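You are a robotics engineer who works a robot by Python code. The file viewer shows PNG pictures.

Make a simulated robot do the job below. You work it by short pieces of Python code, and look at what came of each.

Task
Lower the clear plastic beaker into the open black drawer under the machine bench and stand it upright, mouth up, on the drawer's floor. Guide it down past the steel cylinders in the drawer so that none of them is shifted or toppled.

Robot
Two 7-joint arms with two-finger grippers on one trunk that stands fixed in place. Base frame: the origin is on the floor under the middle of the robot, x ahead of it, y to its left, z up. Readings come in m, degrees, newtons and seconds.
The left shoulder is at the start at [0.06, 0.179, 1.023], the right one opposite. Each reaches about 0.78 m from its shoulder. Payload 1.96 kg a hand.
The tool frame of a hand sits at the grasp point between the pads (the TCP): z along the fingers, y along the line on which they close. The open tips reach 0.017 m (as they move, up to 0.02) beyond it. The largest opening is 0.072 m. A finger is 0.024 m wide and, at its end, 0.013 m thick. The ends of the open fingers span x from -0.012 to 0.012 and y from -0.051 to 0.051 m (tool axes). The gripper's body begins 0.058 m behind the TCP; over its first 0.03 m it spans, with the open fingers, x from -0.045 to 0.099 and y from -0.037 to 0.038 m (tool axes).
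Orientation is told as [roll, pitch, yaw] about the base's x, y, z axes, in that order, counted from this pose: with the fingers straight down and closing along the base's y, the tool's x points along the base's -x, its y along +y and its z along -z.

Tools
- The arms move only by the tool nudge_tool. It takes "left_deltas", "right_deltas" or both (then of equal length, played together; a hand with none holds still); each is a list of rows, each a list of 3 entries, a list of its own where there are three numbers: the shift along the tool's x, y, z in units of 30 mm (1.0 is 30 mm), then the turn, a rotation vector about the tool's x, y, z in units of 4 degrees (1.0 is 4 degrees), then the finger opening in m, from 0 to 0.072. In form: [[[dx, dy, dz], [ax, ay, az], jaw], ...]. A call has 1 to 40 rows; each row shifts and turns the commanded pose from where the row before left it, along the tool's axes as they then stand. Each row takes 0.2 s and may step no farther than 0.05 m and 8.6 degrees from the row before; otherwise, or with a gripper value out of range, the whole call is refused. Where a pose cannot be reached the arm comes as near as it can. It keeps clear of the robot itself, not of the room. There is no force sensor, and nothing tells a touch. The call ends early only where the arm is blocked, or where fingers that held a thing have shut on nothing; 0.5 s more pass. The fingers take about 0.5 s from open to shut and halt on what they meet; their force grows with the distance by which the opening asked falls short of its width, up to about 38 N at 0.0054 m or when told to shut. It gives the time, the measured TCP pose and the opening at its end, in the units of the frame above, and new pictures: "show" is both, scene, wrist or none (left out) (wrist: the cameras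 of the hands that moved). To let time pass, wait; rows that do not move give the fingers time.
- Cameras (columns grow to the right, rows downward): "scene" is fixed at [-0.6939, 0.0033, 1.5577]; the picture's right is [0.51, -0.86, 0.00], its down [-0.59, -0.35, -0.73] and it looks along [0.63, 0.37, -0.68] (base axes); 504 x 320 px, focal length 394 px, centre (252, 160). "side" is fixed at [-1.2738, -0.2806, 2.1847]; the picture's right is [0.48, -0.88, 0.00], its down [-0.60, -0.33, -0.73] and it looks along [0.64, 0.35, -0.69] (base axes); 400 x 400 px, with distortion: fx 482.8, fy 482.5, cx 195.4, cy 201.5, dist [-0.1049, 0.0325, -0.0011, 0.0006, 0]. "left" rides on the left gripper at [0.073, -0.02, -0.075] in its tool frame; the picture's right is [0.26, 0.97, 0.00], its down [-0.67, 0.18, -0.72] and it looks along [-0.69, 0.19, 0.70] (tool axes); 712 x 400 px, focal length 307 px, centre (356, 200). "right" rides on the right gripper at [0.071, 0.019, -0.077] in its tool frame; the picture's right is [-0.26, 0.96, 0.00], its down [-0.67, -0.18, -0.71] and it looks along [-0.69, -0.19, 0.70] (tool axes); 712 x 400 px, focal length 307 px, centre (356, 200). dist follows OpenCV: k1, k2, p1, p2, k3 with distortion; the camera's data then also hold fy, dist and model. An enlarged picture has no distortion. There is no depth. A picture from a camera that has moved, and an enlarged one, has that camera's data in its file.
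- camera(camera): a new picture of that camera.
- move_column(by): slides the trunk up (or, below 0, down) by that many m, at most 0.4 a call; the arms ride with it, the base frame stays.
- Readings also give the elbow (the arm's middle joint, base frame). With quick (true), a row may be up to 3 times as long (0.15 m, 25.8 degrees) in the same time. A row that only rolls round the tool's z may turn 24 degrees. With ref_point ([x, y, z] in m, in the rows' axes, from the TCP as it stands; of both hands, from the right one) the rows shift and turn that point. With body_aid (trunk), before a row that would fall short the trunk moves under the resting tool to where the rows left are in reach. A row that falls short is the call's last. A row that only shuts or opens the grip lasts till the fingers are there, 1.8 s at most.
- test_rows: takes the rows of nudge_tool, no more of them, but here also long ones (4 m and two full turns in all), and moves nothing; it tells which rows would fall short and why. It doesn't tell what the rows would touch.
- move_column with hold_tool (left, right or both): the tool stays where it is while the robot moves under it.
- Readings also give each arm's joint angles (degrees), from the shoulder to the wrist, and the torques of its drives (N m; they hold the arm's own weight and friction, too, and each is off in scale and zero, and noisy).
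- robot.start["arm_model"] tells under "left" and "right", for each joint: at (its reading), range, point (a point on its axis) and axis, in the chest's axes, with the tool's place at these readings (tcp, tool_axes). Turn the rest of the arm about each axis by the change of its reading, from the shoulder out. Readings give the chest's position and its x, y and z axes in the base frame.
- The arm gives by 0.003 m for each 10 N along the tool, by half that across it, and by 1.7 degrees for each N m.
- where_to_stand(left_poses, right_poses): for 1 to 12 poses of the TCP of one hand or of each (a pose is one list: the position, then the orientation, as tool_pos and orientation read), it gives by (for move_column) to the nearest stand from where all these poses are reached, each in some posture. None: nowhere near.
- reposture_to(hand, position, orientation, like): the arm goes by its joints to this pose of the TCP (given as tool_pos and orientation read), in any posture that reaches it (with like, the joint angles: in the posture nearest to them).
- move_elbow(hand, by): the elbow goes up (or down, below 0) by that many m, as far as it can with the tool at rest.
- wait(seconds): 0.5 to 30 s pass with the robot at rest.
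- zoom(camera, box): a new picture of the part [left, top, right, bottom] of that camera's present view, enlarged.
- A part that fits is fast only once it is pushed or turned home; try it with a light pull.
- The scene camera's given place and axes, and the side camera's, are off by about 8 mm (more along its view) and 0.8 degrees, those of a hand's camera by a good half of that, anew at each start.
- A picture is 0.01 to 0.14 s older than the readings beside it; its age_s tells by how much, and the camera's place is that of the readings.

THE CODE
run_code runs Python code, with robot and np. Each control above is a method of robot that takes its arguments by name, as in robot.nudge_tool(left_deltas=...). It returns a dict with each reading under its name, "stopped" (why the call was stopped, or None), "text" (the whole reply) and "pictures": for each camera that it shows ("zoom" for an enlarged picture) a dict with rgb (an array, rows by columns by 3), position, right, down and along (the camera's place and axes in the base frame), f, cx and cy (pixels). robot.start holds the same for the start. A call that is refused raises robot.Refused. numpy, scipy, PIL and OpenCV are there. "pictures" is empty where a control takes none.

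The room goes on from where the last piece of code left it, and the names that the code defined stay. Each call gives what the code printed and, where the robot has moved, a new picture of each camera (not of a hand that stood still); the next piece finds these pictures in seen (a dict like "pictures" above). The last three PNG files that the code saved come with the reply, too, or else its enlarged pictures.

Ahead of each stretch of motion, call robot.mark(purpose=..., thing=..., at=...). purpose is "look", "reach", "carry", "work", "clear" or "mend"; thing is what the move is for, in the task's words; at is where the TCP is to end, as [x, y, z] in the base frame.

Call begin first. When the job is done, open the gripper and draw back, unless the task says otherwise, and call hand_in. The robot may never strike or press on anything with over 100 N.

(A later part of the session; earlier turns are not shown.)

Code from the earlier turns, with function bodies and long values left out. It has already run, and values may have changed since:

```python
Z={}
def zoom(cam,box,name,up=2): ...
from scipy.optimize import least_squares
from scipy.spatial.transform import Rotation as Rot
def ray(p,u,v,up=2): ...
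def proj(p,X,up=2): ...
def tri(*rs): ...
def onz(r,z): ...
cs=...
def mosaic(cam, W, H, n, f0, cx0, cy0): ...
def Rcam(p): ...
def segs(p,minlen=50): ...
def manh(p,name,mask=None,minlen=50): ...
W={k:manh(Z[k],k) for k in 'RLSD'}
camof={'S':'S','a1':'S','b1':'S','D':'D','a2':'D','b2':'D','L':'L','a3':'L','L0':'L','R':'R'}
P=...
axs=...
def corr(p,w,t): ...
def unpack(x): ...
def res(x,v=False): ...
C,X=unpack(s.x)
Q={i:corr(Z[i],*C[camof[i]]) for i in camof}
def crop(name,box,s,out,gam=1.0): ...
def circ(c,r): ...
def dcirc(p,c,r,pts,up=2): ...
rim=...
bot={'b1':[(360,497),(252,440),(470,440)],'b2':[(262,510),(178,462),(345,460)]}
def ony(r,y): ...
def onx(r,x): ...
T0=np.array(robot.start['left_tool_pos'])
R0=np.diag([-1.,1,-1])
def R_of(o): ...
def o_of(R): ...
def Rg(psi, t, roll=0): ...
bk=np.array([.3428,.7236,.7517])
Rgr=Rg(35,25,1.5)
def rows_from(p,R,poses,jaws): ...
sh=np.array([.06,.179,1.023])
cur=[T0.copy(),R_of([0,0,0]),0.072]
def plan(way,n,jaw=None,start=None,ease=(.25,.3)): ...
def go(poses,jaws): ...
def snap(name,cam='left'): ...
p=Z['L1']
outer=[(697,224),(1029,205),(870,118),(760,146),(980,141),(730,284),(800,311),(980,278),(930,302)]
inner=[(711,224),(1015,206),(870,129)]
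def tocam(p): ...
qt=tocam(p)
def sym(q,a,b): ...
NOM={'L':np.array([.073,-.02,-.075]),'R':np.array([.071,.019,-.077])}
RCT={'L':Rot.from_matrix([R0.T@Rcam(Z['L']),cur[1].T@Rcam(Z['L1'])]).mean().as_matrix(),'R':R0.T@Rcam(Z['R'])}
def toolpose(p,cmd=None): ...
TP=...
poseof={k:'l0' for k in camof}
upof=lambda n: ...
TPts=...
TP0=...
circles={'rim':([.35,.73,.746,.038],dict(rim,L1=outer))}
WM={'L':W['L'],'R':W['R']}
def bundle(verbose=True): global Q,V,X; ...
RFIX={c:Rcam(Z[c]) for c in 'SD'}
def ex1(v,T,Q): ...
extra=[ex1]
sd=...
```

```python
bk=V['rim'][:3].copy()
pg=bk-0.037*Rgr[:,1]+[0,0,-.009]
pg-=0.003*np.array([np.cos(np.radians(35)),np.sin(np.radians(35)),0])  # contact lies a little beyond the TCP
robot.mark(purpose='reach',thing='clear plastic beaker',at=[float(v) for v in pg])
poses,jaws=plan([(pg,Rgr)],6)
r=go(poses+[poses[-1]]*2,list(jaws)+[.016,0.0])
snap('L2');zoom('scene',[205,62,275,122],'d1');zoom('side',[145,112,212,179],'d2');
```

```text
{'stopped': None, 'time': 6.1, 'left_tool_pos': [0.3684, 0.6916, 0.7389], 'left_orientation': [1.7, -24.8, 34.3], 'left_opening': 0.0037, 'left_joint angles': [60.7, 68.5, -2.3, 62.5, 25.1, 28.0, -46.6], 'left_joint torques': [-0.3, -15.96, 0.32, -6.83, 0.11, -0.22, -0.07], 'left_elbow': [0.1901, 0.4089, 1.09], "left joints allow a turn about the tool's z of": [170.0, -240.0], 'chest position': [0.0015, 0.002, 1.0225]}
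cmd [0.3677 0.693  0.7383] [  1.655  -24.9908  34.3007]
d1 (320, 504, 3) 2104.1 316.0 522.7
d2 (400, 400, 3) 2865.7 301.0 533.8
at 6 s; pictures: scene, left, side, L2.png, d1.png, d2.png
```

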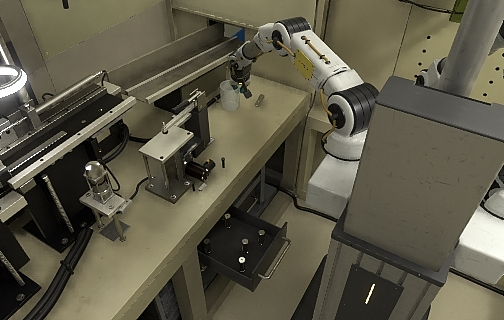

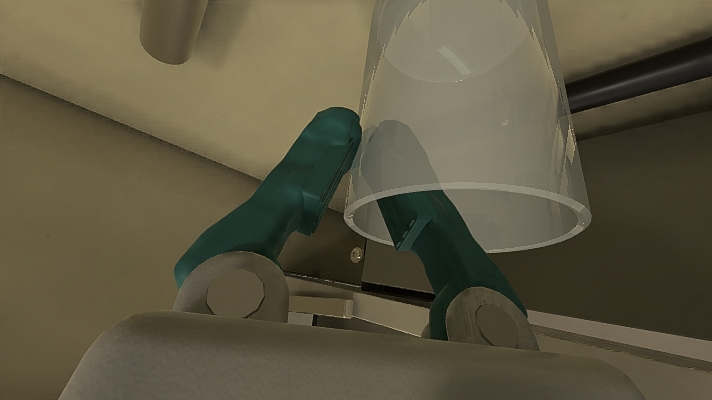

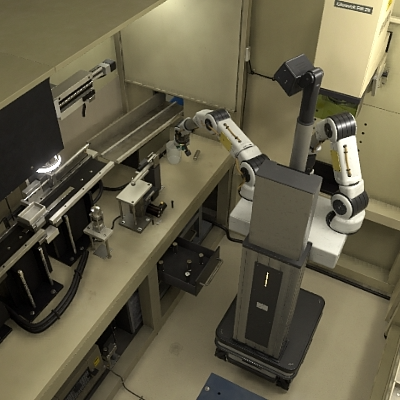

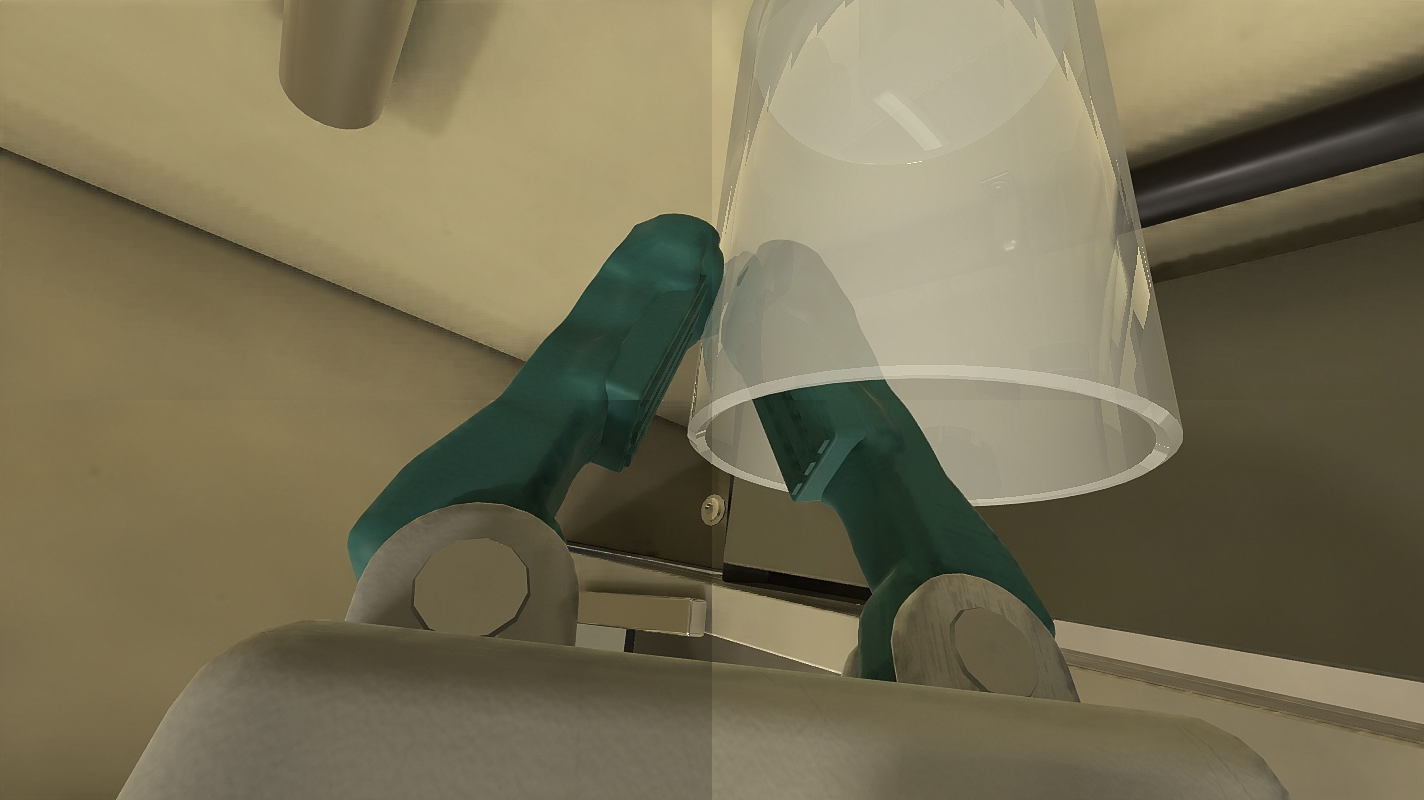

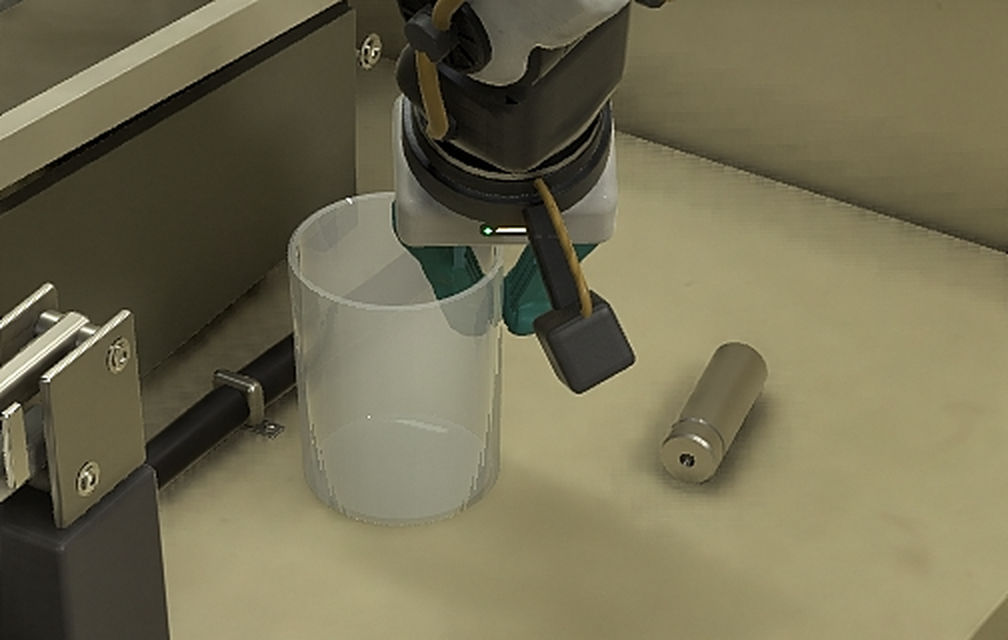

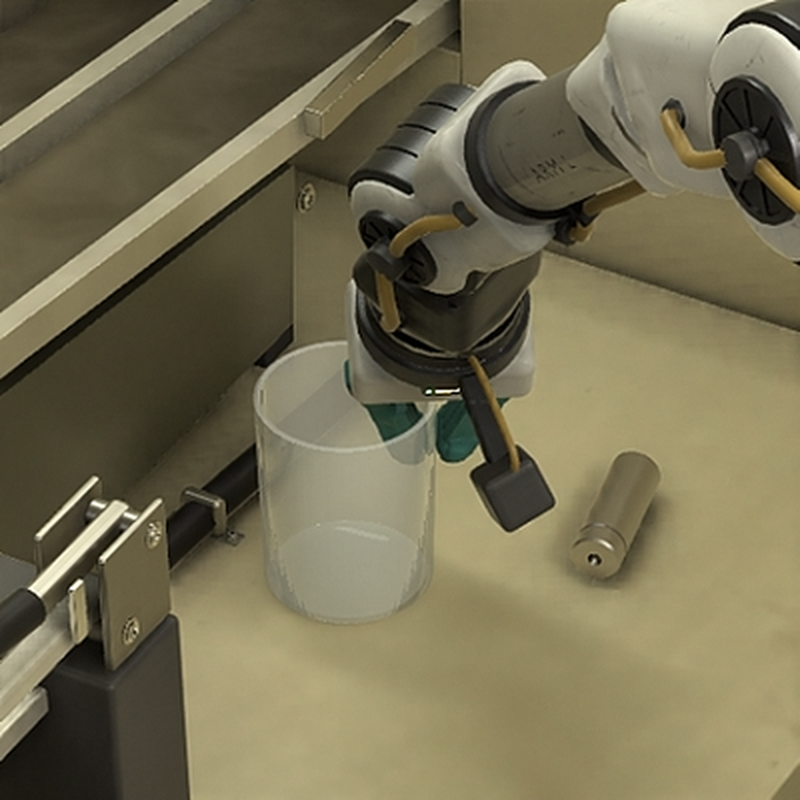

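```python
TP['l2']=toolpose(Z['L2']);camof.update(L2='L',d1='S',d2='D');poseof.update(L2='l2',d1='l2',d2='l2')
P['wb']['L2']=(711,509);TPts['led']+=[('d1',1,(488,231)),('d2',1,(428,392))]
pl=pg+[-.004,-.015,.04]
robot.mark(purpose='carry',thing='clear plastic beaker',at=[float(v) for v in pl])
r=go(*plan([(pg+[0,-.002,.018],Rgr),(pl,Rgr)],4))
snap('L3');zoom('scene',[205,62,275,122],'e1');zoom('side',[145,112,212,179],'e2');
TP['l3']=toolpose(Z['L3'])
```

```text
{'stopped': None, 'time': 7.3, 'left_tool_pos': [0.3633, 0.6776, 0.7786], 'left_orientation': [1.7, -24.8, 34.3], 'left_opening': 0.0037, 'left_joint angles': [60.3, 59.4, -2.2, 71.9, 24.9, 27.7, -46.4], 'left_joint torques': [-1.15, -15.87, 0.42, -6.94, 0.08, -0.21, -0.07], 'left_elbow': [0.181, 0.3949, 1.1336], "left joints allow a turn about the tool's z of": [170.0, -240.0], 'chest position': [0.0014, 0.002, 1.0225]}
cmd [0.3637 0.678  0.7783] [  1.655  -24.9908  34.3007]
e1 (320, 504, 3) 2104.1 316.0 522.7
e2 (400, 400, 3) 2865.7 301.0 533.8
at 7 s; pictures: scene, left, side, L3.png, e1.png, e2.png
```

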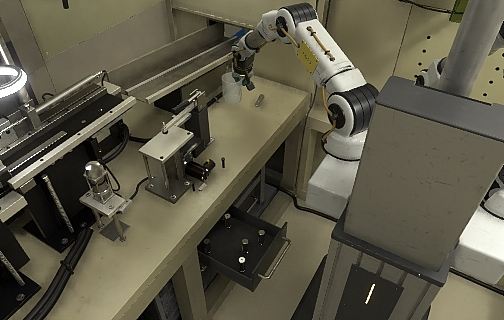

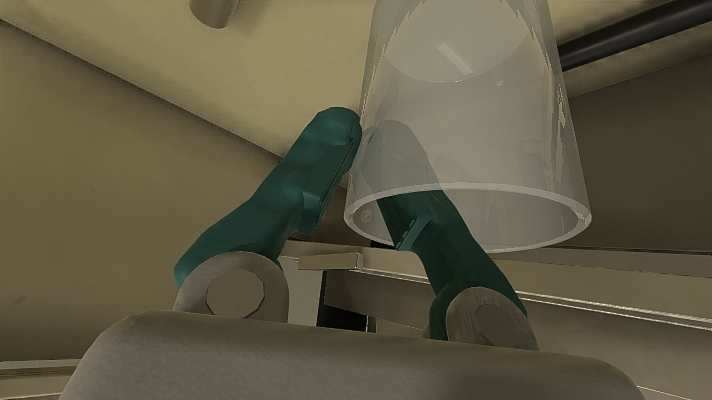

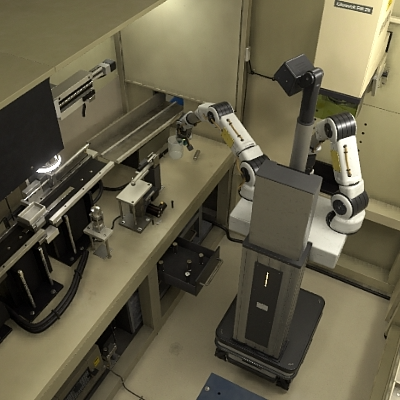

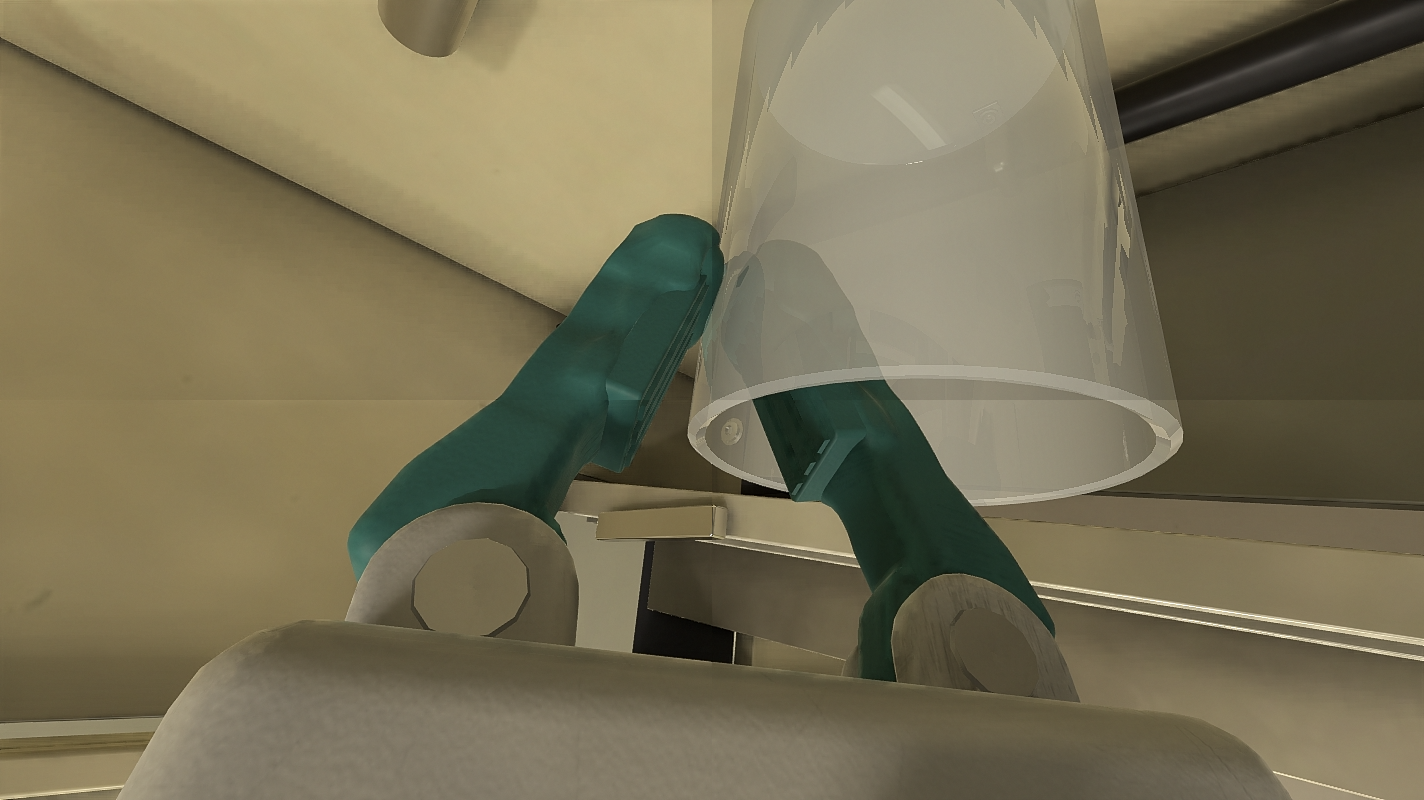

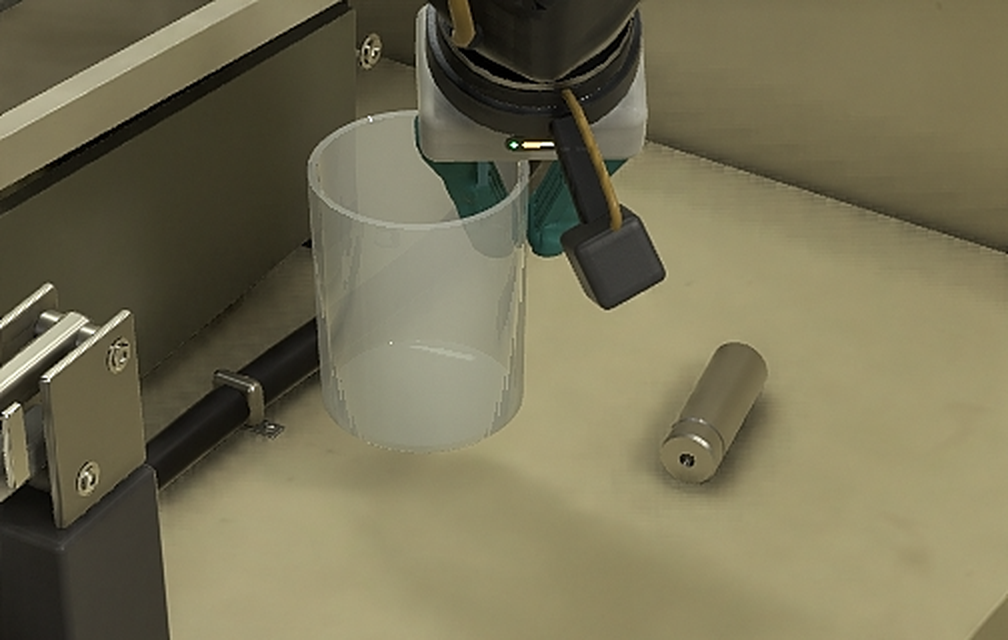

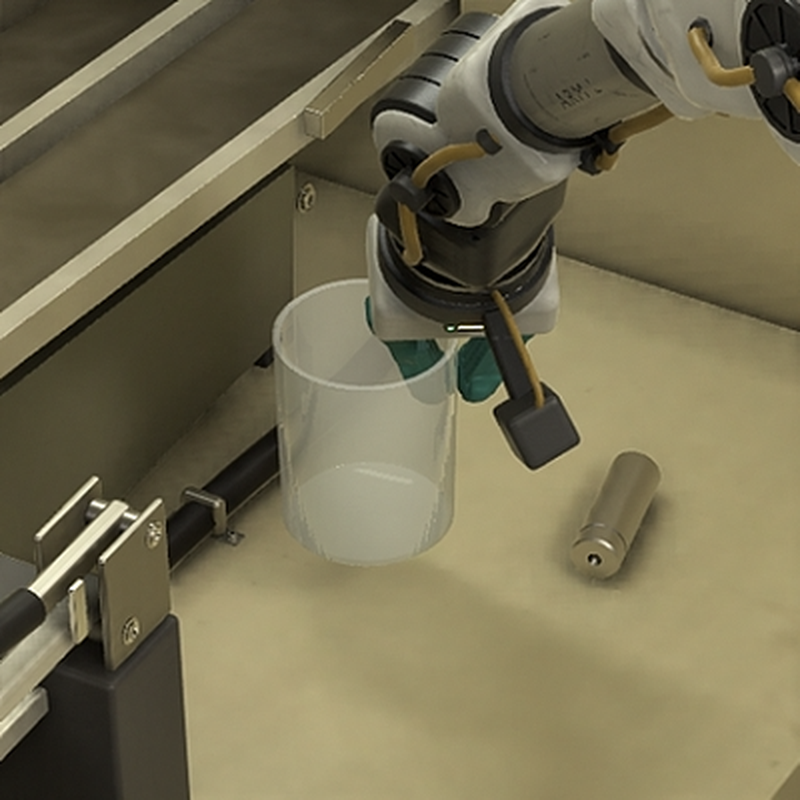

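```python
camof.update(L3='L',e1='S',e2='D');poseof.update(L3='l3',e1='l3',e2='l3')
P['wb']['L3']=(731,431);TPts['led']+=[('e1',1,(514,145)),('e2',1,(450,328))]
sd,TT=bundle(False);print(V['tL'],V['rim'],V['bot'])
H=.0928
def dc3(p,c,n,r,pts,up):
    out=[]
    for u,v in pts:
        o,d=ray(p,u,v,up);x=o+d*((c-o)@n)/(d@n);out.append((np.linalg.norm(x-c)-r)*1000)
    return out
rimH={'L3':[(688,432),(1183,433),(940,365),(800,377),(1080,377),(730,476),(790,496),(1000,505),(1100,491),(1160,465)],'e1':[(307,170),(415,229),(400,110)],'e2':[(272,335),(362,390),(350,279)]}
botH={'e1':[(322,400),(523,398),(423,453)],'e2':[(284,515),(454,515),(369,565)]}
def f(x):
    n=np.r_[x[3:5],1];n/=np.linalg.norm(n);r=[]
    for k,v in rimH.items(): r+=dc3(Q[k],x[:3],n,.0383,v,upof(k))
    for k,v in botH.items(): r+=dc3(Q[k],x[:3]-H*n,n,.0358,v,upof(k))
    return r
s4=least_squares(f,np.r_[bk+[0,-.015,.04],0,0]);print(s4.x,np.round(s4.fun,1))
t3,R3=TT['l3'];n=np.r_[s4.x[3:],1];n/=np.linalg.norm(n)
rimT=R3.T@(s4.x[:3]-t3);axT=R3.T@n;print(rimT,axT,'cmd frame axis',Rgr@axT,'rim-TCP',Rgr@rimT)
o,d=ray(Q['D'],1362,1025,1);m=np.array([1,-1,1])
print('chest top',tri(ray(Q['S'],1237,728,1),ray(Q['D'],920,858,1),(o*m,d*m)))
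o,d=ray(Q['D'],1340,1075,1)
print('chest bot',tri(ray(Q['S'],1225,810,1),ray(Q['D'],917,918,1),(o*m,d*m)))
print(onz(ray(Q['S'],1310,618,1),.92))
```

```text
[-0.0116  0.0013  0.0021] [0.3488 0.7252 0.7482 0.0383] [0.349  0.725  0.6554 0.0358]
[ 0.3487  0.7101  0.7888 -0.0099 -0.0234] [-0.3 -0.1  0.4  0.1  0.6 -0.4  1.5 -0.6  0.2 -0.7  0.1 -1.4  0.1  0.3
 -1.  -0.8  0.8  0.3  1.3  0.2 -0.   0.4]
[-0.0099  0.0355 -0.0065] [-0.4019  0.0125 -0.9156] cmd frame axis [-0.0107 -0.0242  0.9996] rim-TCP [-0.0151  0.0324  0.011 ]
chest top (array([-0.0935,  0.2113,  0.9016]), [0.0012, 0.0012, 0.0002])
chest bot (array([-0.1009,  0.2072,  0.835 ]), [0.0019, 0.0037, 0.002])
[-0.0055  0.2049  0.92  ]
at 7 s; pictures: none, as the robot has not moved
```

```python
a=np.array([.001,-.021,1]);a/=np.linalg.norm(a)
Rlev=Rot.from_rotvec(np.cross(a,[0,0,1])).as_matrix()@Rgr
def Rb(psi): return Rot.from_euler('z',psi-35,degrees=True).as_matrix()@Rlev
def at(rimc,psi): R=Rb(psi);return (np.array(rimc)-R@rimT,R)
way=[at([.335,.52,.795],42),at([.31,.44,.775],46),at([.24,.428,.665],56),at([.11,.43,.582],68),at([-.066,.435,.55],80)]
poses,jaws=plan(way,26,ease=(.2,.25))
pr=cur[0]
for p_,R_ in poses:
    c=p_+R_@rimT;w=p_-.188*R_[:,2]
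    dy=max(0,.498-(c[1]+.038));dz=max(0,c[2]-H-.656,.54-c[2])
    print(c,'step %.3f bench %.3f wristd %.3f'%(np.linalg.norm(p_-pr),np.hypot(dy,dz),np.linalg.norm(w-sh)),w);pr=p_
print(robot.test_rows(left_deltas=rows_from(cur[0],cur[1],poses,jaws))['text'])
```

```text
[0.3485 0.7067 0.7896] step 0.004 bench 0.041 wristd 0.512 [0.3013 0.6251 0.949 ]
[0.3483 0.6958 0.7906] step 0.011 bench 0.042 wristd 0.503 [0.3015 0.614  0.95  ]
[0.3477 0.6778 0.7919] step 0.018 bench 0.043 wristd 0.487 [0.3018 0.5958 0.9515]
[0.3465 0.6528 0.7932] step 0.025 bench 0.044 wristd 0.465 [0.3019 0.5705 0.9531]
[0.3446 0.621  0.7944] step 0.031 bench 0.046 wristd 0.438 [0.3016 0.5384 0.9544]
[0.3417 0.5849 0.795 ] step 0.036 bench 0.046 wristd 0.408 [0.3006 0.5019 0.9554]
[0.3383 0.5493 0.7951] step 0.035 bench 0.046 wristd 0.379 [0.299  0.466  0.9558]
[0.3341 0.5137 0.7948] step 0.035 bench 0.046 wristd 0.352 [0.2968 0.4301 0.9558]
[0.3251 0.4712 0.7888] step 0.043 bench 0.040 wristd 0.318 [0.2903 0.3864 0.9497]
[0.3122 0.4415 0.7772] step 0.033 bench 0.034 wristd 0.295 [0.28   0.3558 0.9381]
[0.297  0.4358 0.757 ] step 0.025 bench 0.026 wristd 0.289 [0.2687 0.3487 0.918 ]
[0.2783 0.4319 0.723 ] step 0.038 bench 0.028 wristd 0.290 [0.2543 0.3435 0.8839]
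[0.2567 0.4292 0.6863] step 0.042 bench 0.031 wristd 0.297 [0.2372 0.3397 0.8473]
[0.233  0.4277 0.6581] step 0.036 bench 0.032 wristd 0.303 [0.2179 0.3373 0.8191]
[0.2051 0.4275 0.6341] step 0.036 bench 0.033 wristd 0.308 [0.1946 0.3365 0.795 ]
[0.1736 0.4282 0.6119] step 0.038 bench 0.032 wristd 0.315 [0.1676 0.3368 0.7729]
[0.1401 0.4292 0.5936] step 0.037 bench 0.031 wristd 0.322 [0.1387 0.3376 0.7546]
[0.1064 0.4301 0.5809] step 0.035 bench 0.030 wristd 0.327 [0.1095 0.3385 0.7419]
[0.0724 0.431  0.5712] step 0.035 bench 0.029 wristd 0.333 [0.0794 0.3396 0.7321]
[0.0372 0.4319 0.5624] step 0.036 bench 0.028 wristd 0.341 [0.0482 0.3409 0.7234]
[0.0066 0.4328 0.5564] step 0.031 bench 0.027 wristd 0.349 [0.0209 0.3423 0.7174]
[-0.0191  0.4335  0.5528] step 0.026 bench 0.026 wristd 0.356 [-0.0021  0.3435  0.7137]
[-0.0394  0.4342  0.5509] step 0.020 bench 0.026 wristd 0.361 [-0.0204  0.3445  0.7119]
[-0.0541  0.4346  0.5502] step 0.015 bench 0.025 wristd 0.366 [-0.0336  0.3453  0.7112]
[-0.063   0.4349  0.55  ] step 0.009 bench 0.025 wristd 0.368 [-0.0416  0.3458  0.711 ]
[-0.066  0.435  0.55 ] step 0.003 bench 0.025 wristd 0.369 [-0.0443  0.346   0.711 ]
every row is in reach
at 7 s; pictures: scene, side
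```

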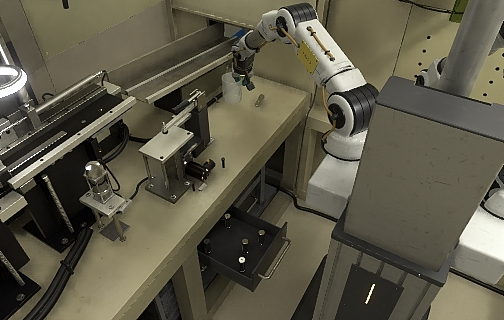

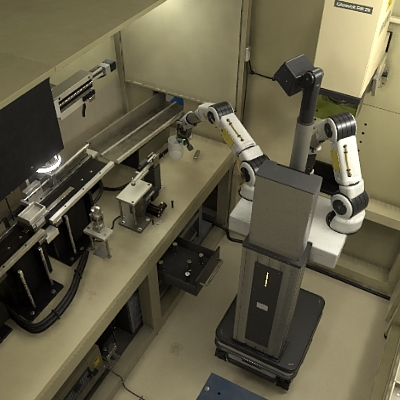

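```python
way=[at([.335,.53,.80],42),at([.32,.46,.793],45),at([.295,.427,.752],49),at([.24,.422,.667],56),at([.11,.426,.585],68),at([-.066,.435,.555],80)]
poses,jaws=plan(way,28,ease=(.2,.25))
t=robot.test_rows(left_deltas=rows_from(cur[0],cur[1],poses,jaws))['text'];print(t)
assert 'every row' in t
robot.mark(purpose='carry',thing='clear plastic beaker',at=[float(v) for v in poses[-1][0]])
r=go(poses,jaws)
snap('L4');TP['l4']=toolpose(Z['L4'])
zoom('scene',[190,195,295,285],'g1');zoom('side',[155,225,225,295],'g2');
```

```text
every row is in reach
{'stopped': None, 'time': 14.0, 'left_tool_pos': [-0.0316, 0.4224, 0.5438], 'left_orientation': [0.4, -24.3, 79.6], 'left_opening': 0.0037, 'left_joint angles': [100.8, 85.1, -12.5, 117.6, -26.4, -49.9, 2.4], 'left_joint torques': [-1.06, -9.16, -0.68, 0.59, 0.08, -0.38, -0.13], 'left_elbow': [0.0023, 0.4448, 1.0118], "left joints allow a turn about the tool's z of": [170.0, -200.0], 'chest position': [-0.0007, 0.001, 1.0214]}
cmd [-0.0323  0.4226  0.5447] [  0.5287 -24.356   79.7708]
g1 (320, 504, 3) 1402.7 285.8 -124.4
g2 (400, 400, 3) 2736.9 230.8 -133.2
at 14 s; pictures: scene, left, side, L4.png, g1.png, g2.png
```

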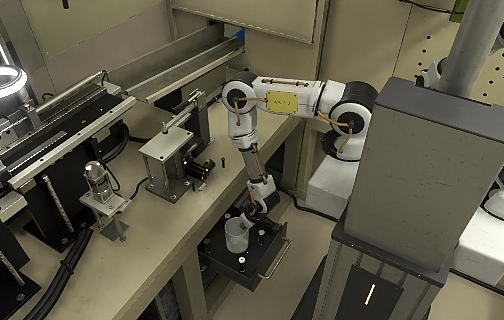

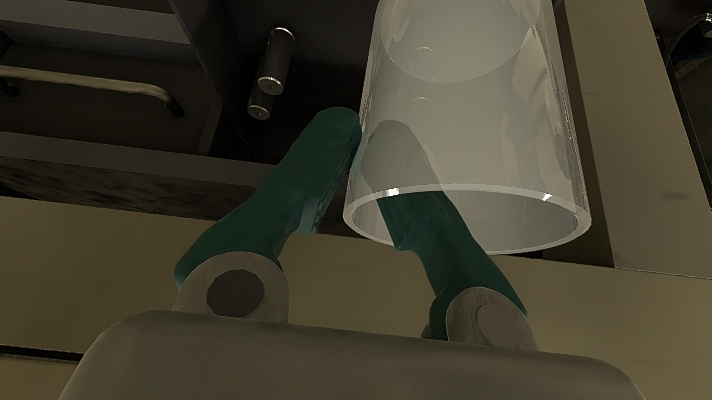

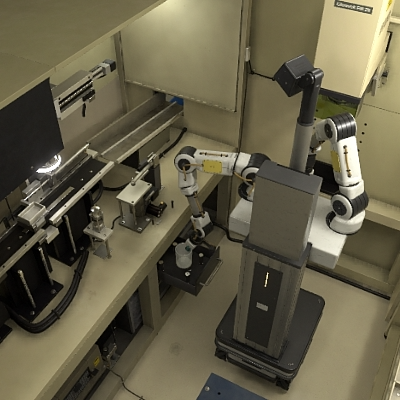

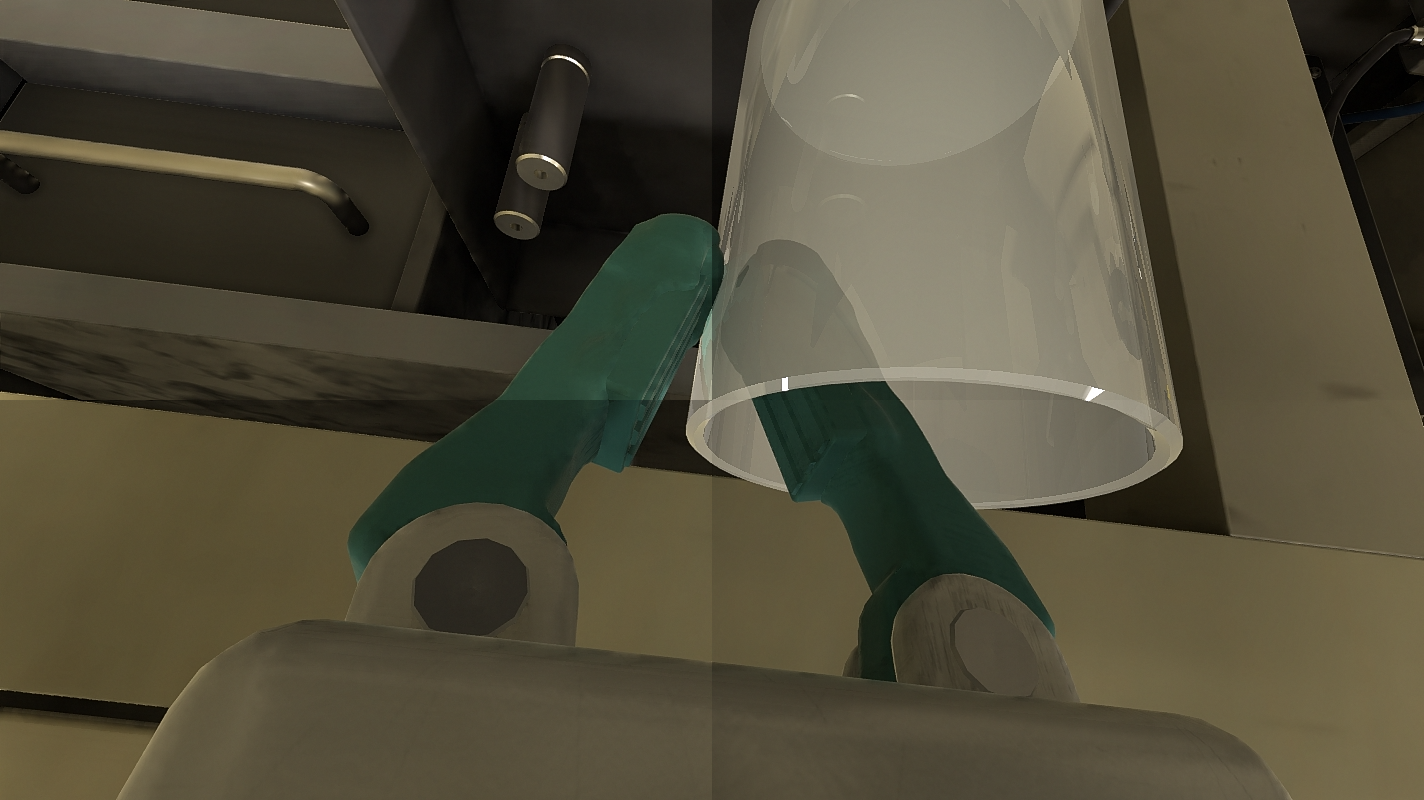

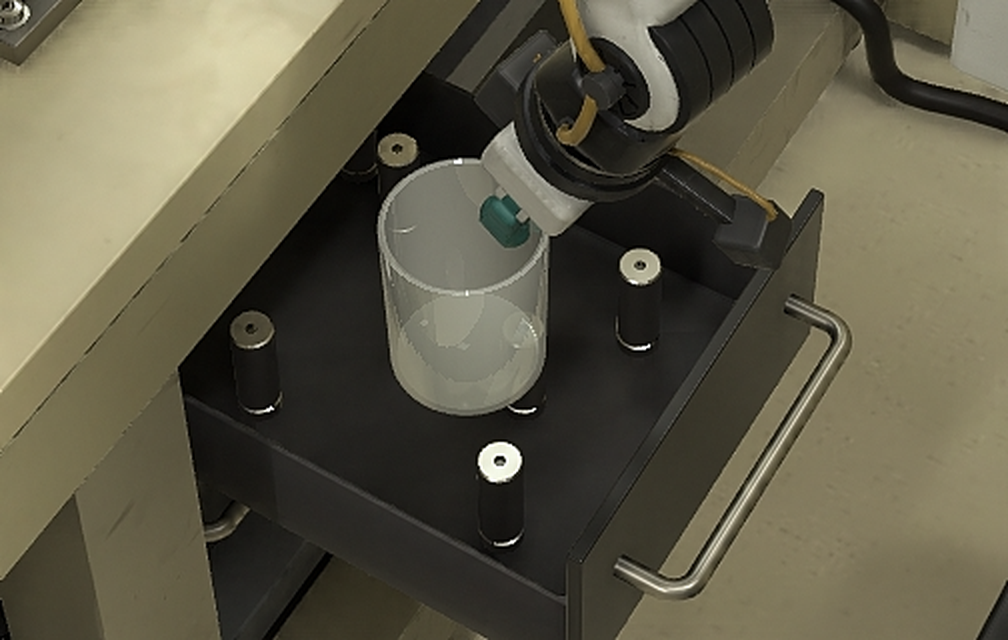

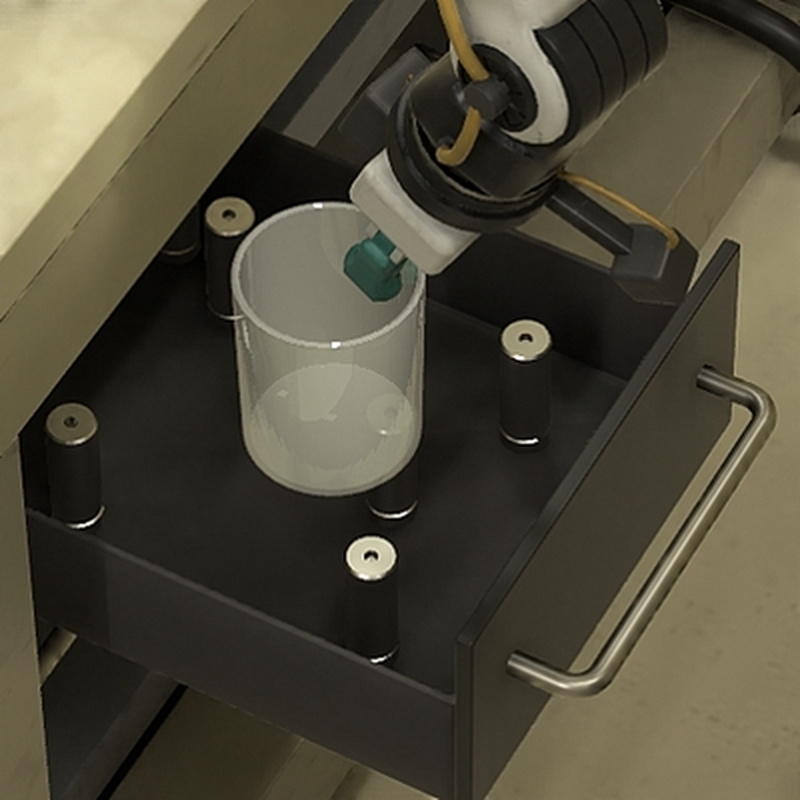

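```python
zoom('scene',[215,185,275,239],'h1');zoom('side',[160,210,227,277],'h2');zoom('left',[220,10,340,130],'h3');
```

```text
h1 (320, 504, 3) 2337.9 293.5 -148.1
h2 (400, 400, 3) 2869.4 211.1 -50.6
h3 (400, 712, 3) 1023.0 609.3 633.3
at 14 s; pictures: h1.png, h2.png, h3.png
```

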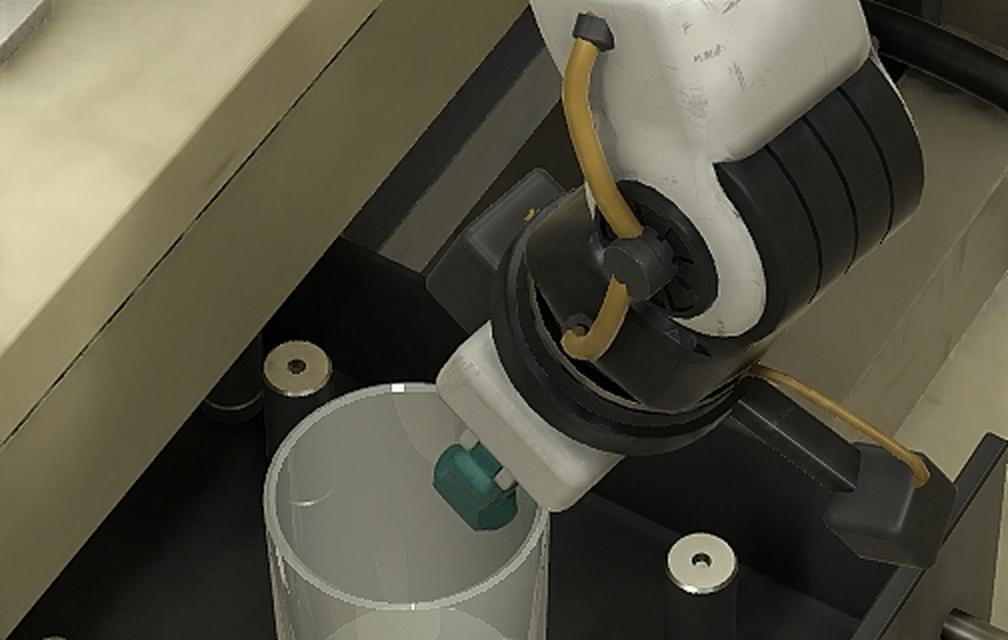

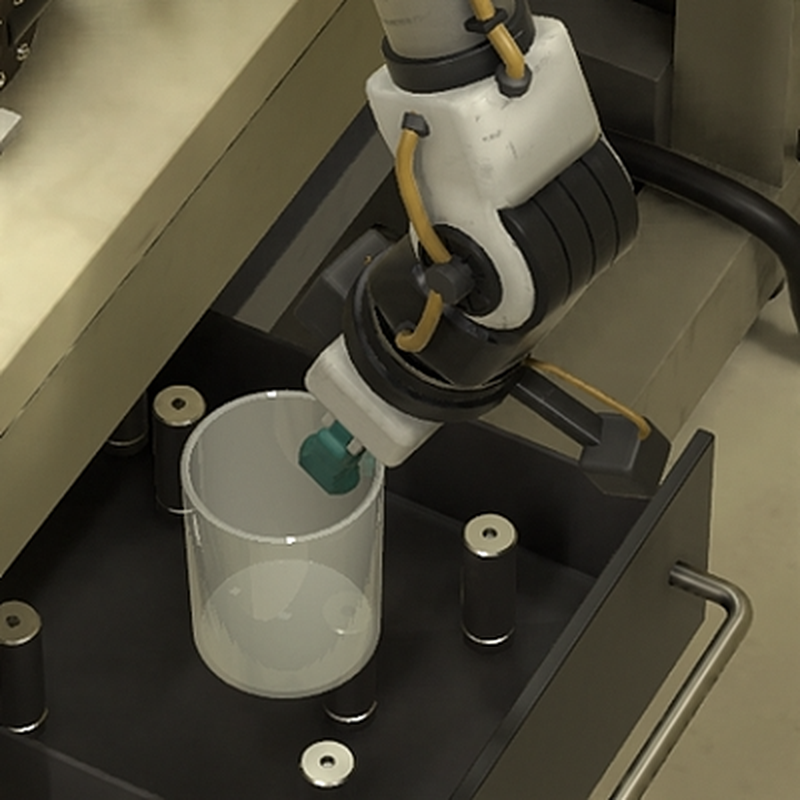

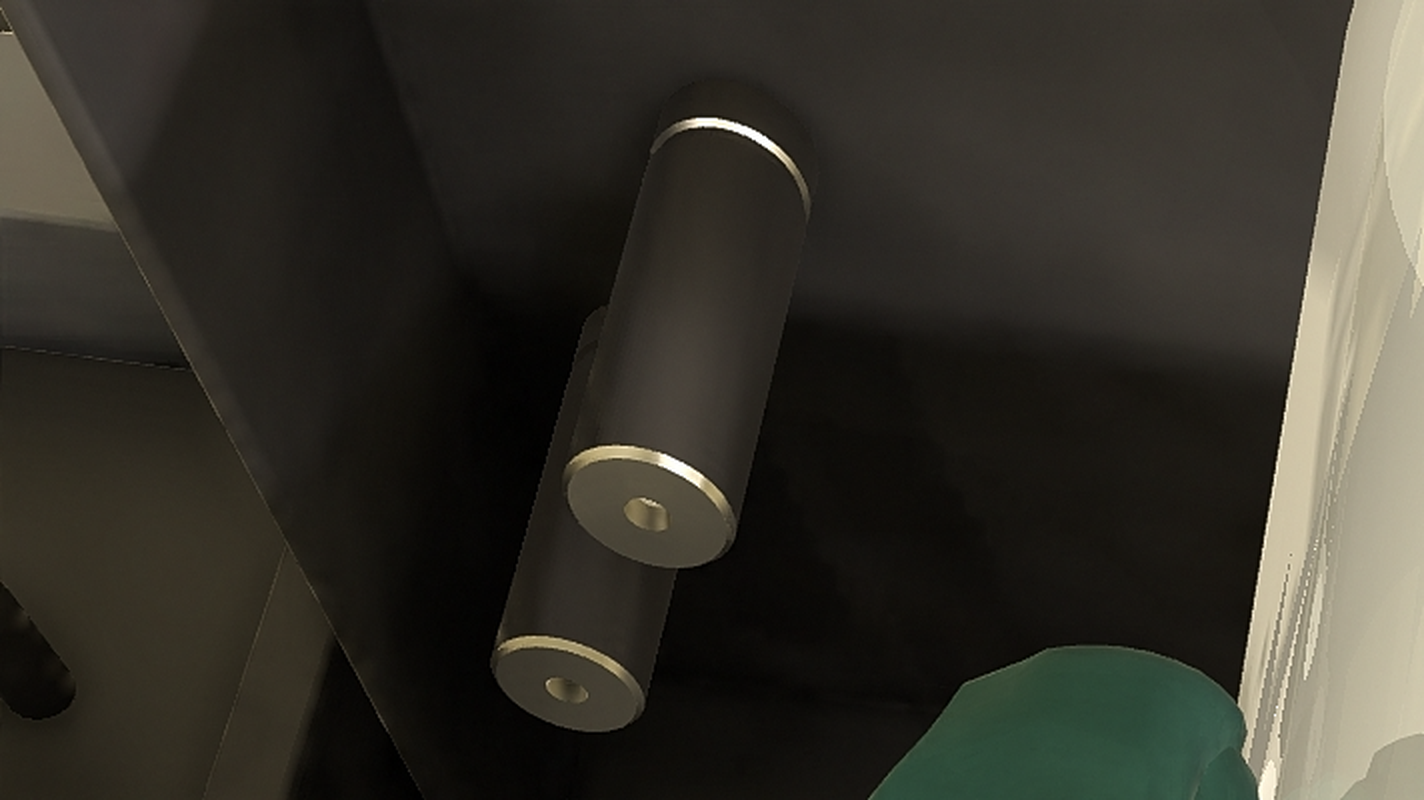

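```python
camof.update(L4='L',h3='L',g1='S',h1='S',g2='D',h2='D');poseof.update({k:'l4' for k in['L4','h3','g1','h1','g2','h2']})
P['Atop'].update(h3=(646,513),h1=(297,366),h2=(179,404))
P['Btop'].update(h1=(701,560),h2=(489,533))
P['leg']={'a1':(179,298),'a2':(19,356),'L4':(1230,537)};X['leg']=np.array([-.185,.505,.54])
sd,TT=bundle(False);sd,TT=bundle()
for k in ['tS','tD','tL','ptl4','rim','bot','leg','bc','f1','f2','Atop','Btop','Ctop','Dtop','Etop']:print(k,V[k],sd[k])
zt=V['Atop'][2]
print('F',onz(ray(Q['h3'],567,690),zt))
print('r',np.array(dcirc(Q['h3'],V['Atop']-[0,0,.001],0,[(562,488),(738,525),(625,445)])))
c=V['Atop'];print('floor',least_squares(lambda z:dcirc(Q['h3'],np.r_[c[:2],z],.011,[(720,80)]),[.35]).x)
for k,b in {'C':(525,346),'B':(636,283),'D':(501,477),'A':(402,165)}.items():
    c=V[k+'top'];print(k,least_squares(lambda z:dcirc(Q['a1'],np.r_[c[:2],z],.011,[b]),[.38]).x)
print('apron',[ony(ray(Q['L4'],*uv,1),.502) for uv in[(0,393),(430,442),(1100,520),(1420,556)]])
print('E pred in L4',proj(Q['L4'],V['Etop']+[0,-.011,0],1))
t4,R4=TT['l4']
for a_,b_ in [((541,168),(376,226)),((531,214),(369,259)),((425,280),(292,310)),((462,232),(324,272)),((437,382),(304,377)),((556,512),(395,467)),((934,567),(655,498))]:
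    x,e=tri(ray(Q['h1'],*a_),ray(Q['h2'],*b_));o,d=ray(Q['h1'],*a_);rt=(R4.T@(o-t4),R4.T@d)
    print(a_,R4.T@(x-t4),e,'| y=-.015',ony(rt,-.015),'y=.015',ony(rt,.015))
for xx in (V['f2'][0]+.004,V['f2'][0]+.008): print('near wall top',onx(ray(Q['a1'],565,527),xx),onx(ray(Q['a1'],185,322),xx))
for zz in (.40,.41,.42):print('far wall top',onz(ray(Q['L4'],335,0,1),zz),onz(ray(Q['a1'],775,166),zz),'near',onz(ray(Q['a1'],565,524),zz))
crop('a1',(440,200,700,500),3,'k1.png',.5);crop('h3',(560,0,900,260),3,'k2.png',.5)
```

```text
p13 D [ 1.9034 -1.7747]
lsh D [-0.3353 -2.272 ]
lwr S [ 0.4473 -2.3838]
rim b1 [-0.3 -0.3  1.   0.2]
rim b2 [-0.3 -0.9  0.1  0.7]
rim a3 [-0.   0.2 -0.1 -0.2  0.1  0.2]
rim L1 [-0.4  0.1  0.3 -0.   0.1 -0.   0.  -0.3  0. ]
bot b1 [0.2 0.3 0.5]
bot b2 [-0.5 -0.4 -0.1]
tS [-0.0085  0.0022 -0.0003] [0.0018 0.0009 0.0017]
tD [-0.0052 -0.0042  0.005 ] [0.0028 0.0017 0.0027]
tL [-0.011   0.0012  0.0013] [0.0012 0.0004 0.0019]
ptl4 [-0.0006 -0.0005 -0.0006] [0.001  0.0011 0.0011]
rim [0.3482 0.7245 0.749  0.0383] [0.0015 0.0014 0.0019 0.0003]
bot [0.3484 0.7244 0.6563 0.0358] [0.0016 0.0014 0.0021 0.0004]
leg [-0.1869  0.5027  0.5439] [0.0013 0.0011 0.0021]
bc [0.5946 0.5006 0.6562] [0.0037 0.0018 0.0029]
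f1 [0.1039 0.3348 0.4543] [0.0042 0.0019 0.0057]
f2 [-0.1321  0.3346  0.4542] [0.0032 0.0019 0.0056]
Atop [0.0488 0.5512 0.4103] [0.0017 0.0014 0.0029]
Btop [0.0487 0.4063 0.4103] [0.0019 0.0012 0.0032]
Ctop [-0.0135  0.4369  0.4104] [0.0019 0.0014 0.0032]
Dtop [-0.0832  0.4074  0.4103] [0.0018 0.0013 0.0032]
Etop [-0.0817  0.5516  0.4104] [0.0018 0.0016 0.0032]
F [0.0686 0.5929 0.4103]
r [10.77   11.5275 10.9485]
floor [0.3475]
C [0.3498]
B [0.3496]
D [0.3516]
A [0.3504]
apron [array([0.1592, 0.502 , 0.5447]), array([0.0428, 0.502 , 0.5442]), array([-0.1479,  0.502 ,  0.5437]), array([-0.2433,  0.502 ,  0.5431])]
E pred in L4 [847.6293 197.3335]
(541, 168) [-0.0409  0.0013 -0.1179] [0.0001, 0.0001] | y=-.015 [-0.0439 -0.015  -0.0899] y=.015 [-0.0386  0.015  -0.1416]
(531, 214) [-0.0353  0.0037 -0.1025] [0.0, 0.0] | y=-.015 [-0.0385 -0.015  -0.0696] y=.015 [-0.0335  0.015  -0.1223]
(425, 280) [-0.0452  0.0142 -0.0564] [0.0003, 0.0003] | y=-.015 [-0.0504 -0.015  -0.002 ] y=.015 [-0.0448  0.015  -0.058 ]
(462, 232) [-0.0422  0.0261 -0.1104] [0.0003, 0.0003] | y=-.015 [-0.0503 -0.015  -0.0358] y=.015 [-0.0447  0.015  -0.0902]
(437, 382) [-0.0222  0.0396 -0.0709] [0.0005, 0.0005] | y=-.015 [-0.0302 -0.015   0.034 ] y=.015 [-0.0255  0.015  -0.0238]
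(556, 512) [ 0.0233  0.0379 -0.0676] [0.0006, 0.0006] | y=-.015 [ 0.0188 -0.015   0.035 ] y=.015 [ 0.021   0.015  -0.0229]
(934, 567) [ 0.0989 -0.021  -0.0848] [0.0002, 0.0002] | y=-.015 [ 0.0986 -0.015  -0.0955] y=.015 [ 0.0969  0.015  -0.1469]
near wall top [-0.1281  0.345   0.4081] [-0.1281  0.5577  0.4092]
near wall top [-0.1241  0.3473  0.4001] [-0.1241  0.5615  0.4012]
far wall top [0.1081 0.4893 0.4   ] [0.1057 0.3593 0.4   ] near [-0.1228  0.3481  0.4   ]
far wall top [0.1006 0.4809 0.41  ] [0.0988 0.3563 0.41  ] near [-0.1278  0.3452  0.41  ]
far wall top [0.0932 0.4724 0.42  ] [0.0918 0.3532 0.42  ] near [-0.1328  0.3422  0.42  ]
at 14 s; pictures: k1.png, k2.png
```

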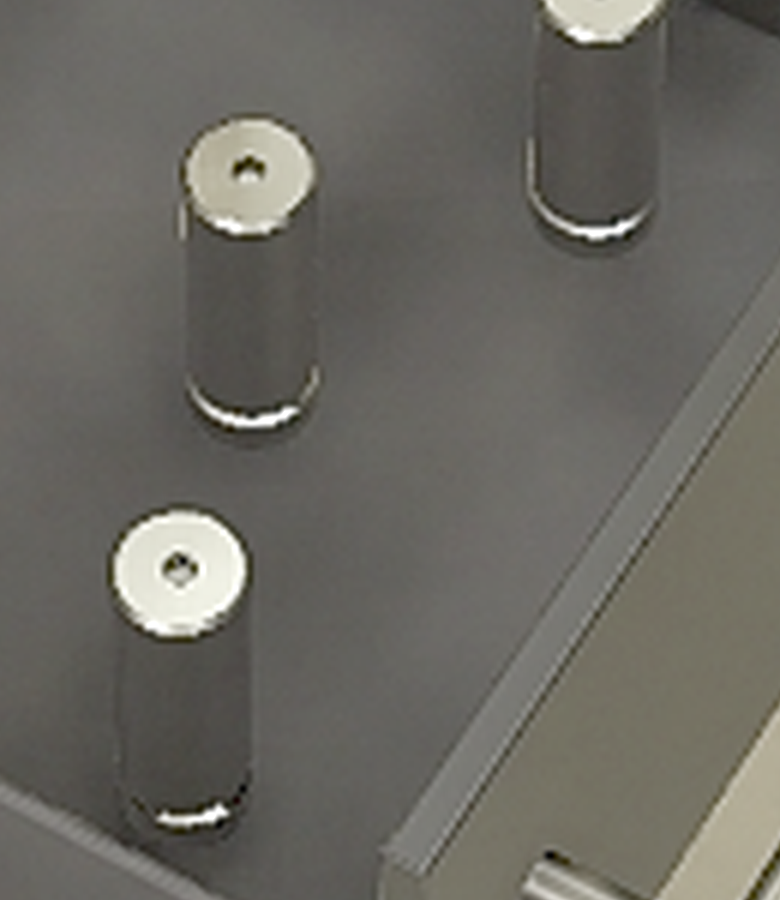

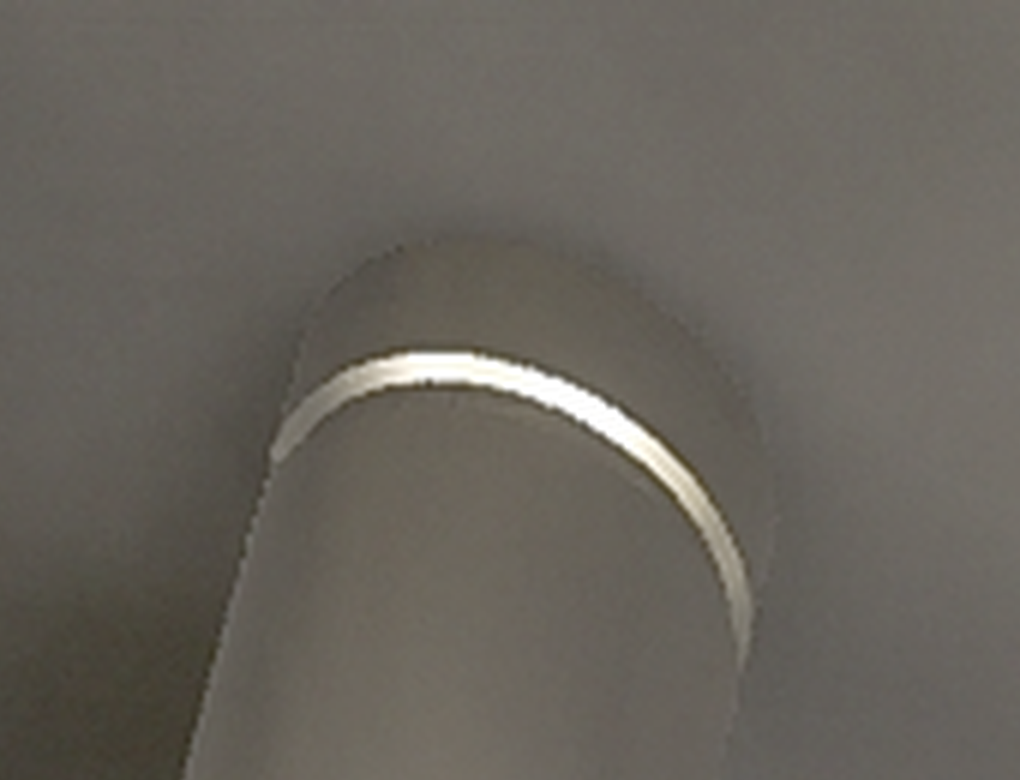

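```python
cyl=np.array([V[k+'top'] for k in 'ABCDE']);zf=.3465
hand=np.array([[x,y,z] for x,y,z in [(-.045,.02,-.056),(-.045,-.02,-.056),(-.045,.02,-.11),(-.025,.04,-.058),(.099,-.035,-.06),(.099,0,-.06),(.099,-.035,-.09),(.012,-.016,.02),(-.012,-.016,.02),(-.04,0,-.13)]])
def clear(p_,R_):
    c=p_+R_@rimT;hp=p_+hand@R_.T
    dc=np.hypot(np.maximum(0,np.linalg.norm(cyl[:,:2]-c[:2],axis=1)-.011-.0375),max(0,c[2]-H-.4104)).min()
    da=np.hypot(max(0,.5-c[1]-.0383),max(0,.544-c[2]))
    dh=np.hypot(np.maximum(0,.5-hp[:,1]),np.maximum(0,.544-hp[:,2])).min()
    dhc=min(np.hypot(np.maximum(0,np.linalg.norm(hp[:,:2]-k[:2],axis=1)-.011),np.maximum(0,hp[:,2]-.4104)).min() for k in cyl)
    df=np.hypot(np.maximum(0,hp[:,1]-.343),np.maximum(0,hp[:,2]-.455)).min()
    return c,np.array([dc,da,dh,dhc,df])
way=[at([-.067,.449,.532],80),at([-.069,.469,.518],80),at([-.069,.474,.495],80),at([-.067,.480,zf+H+.010],80)]
poses,jaws=plan(way,14)
cl=[clear(*p_) for p_ in poses]
for c,d in cl: print(c,d)
t=robot.test_rows(left_deltas=rows_from(cur[0],cur[1],poses,jaws))['text'];print(t)
assert 'every row' in t and min(d.min() for c,d in cl)>.014
robot.mark(purpose='carry',thing='clear plastic beaker',at=[float(v) for v in poses[-1][0]])
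r=go(poses,jaws)
snap('L5');TP['l5']=toolpose(Z['L5'])
zoom('scene',[190,205,295,295],'i1');zoom('side',[155,232,225,302],'i2');
```

```text
[-0.066   0.4356  0.5533] [0.0501 0.0261 0.0558 0.1097 0.0989]
[-0.0661  0.4378  0.5484] [0.0452 0.0239 0.0536 0.1046 0.0967]
[-0.0664  0.4421  0.5409] [0.0377 0.0199 0.0494 0.0969 0.0891]
[-0.067   0.4491  0.5319] [0.0287 0.0175 0.0423 0.0879 0.0801]
[-0.0681  0.4598  0.5252] [0.0228 0.0189 0.0316 0.0812 0.0734]
[-0.069   0.4688  0.5184] [0.021  0.0256 0.0226 0.0745 0.0666]
[-0.069   0.4719  0.5077] [0.0177 0.0363 0.0195 0.0641 0.0559]
[-0.069   0.474   0.4953] [0.0183 0.0487 0.0175 0.0521 0.0435]
[-0.0688  0.4759  0.4836] [0.0192 0.0604 0.0156 0.0411 0.0318]
[-0.0684  0.4776  0.4718] [0.0198 0.0722 0.0188 0.0306 0.0203]
[-0.0679  0.4788  0.462 ] [0.0201 0.082  0.0258 0.0226 0.011 ]
[-0.0674  0.4795  0.455 ] [0.0202 0.089  0.0319 0.018  0.0058]
[-0.0671  0.4799  0.4507] [0.0202 0.0933 0.0335 0.0161 0.0052]
[-0.067   0.48    0.4493] [0.0202 0.0947 0.0334 0.0156 0.0053]
every row is in reach
Traceback (most recent call last):
  File "code22", line 17, in <module>
    assert 'every row' in t and min(d.min() for c,d in cl)>.014
           ^^^^^^^^^^^^^^^^^^^^^^^^^^^^^^^^^^^^^^^^^^^^^^^^^^^^
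AssertionError
at 14 s; pictures: scene, side
```

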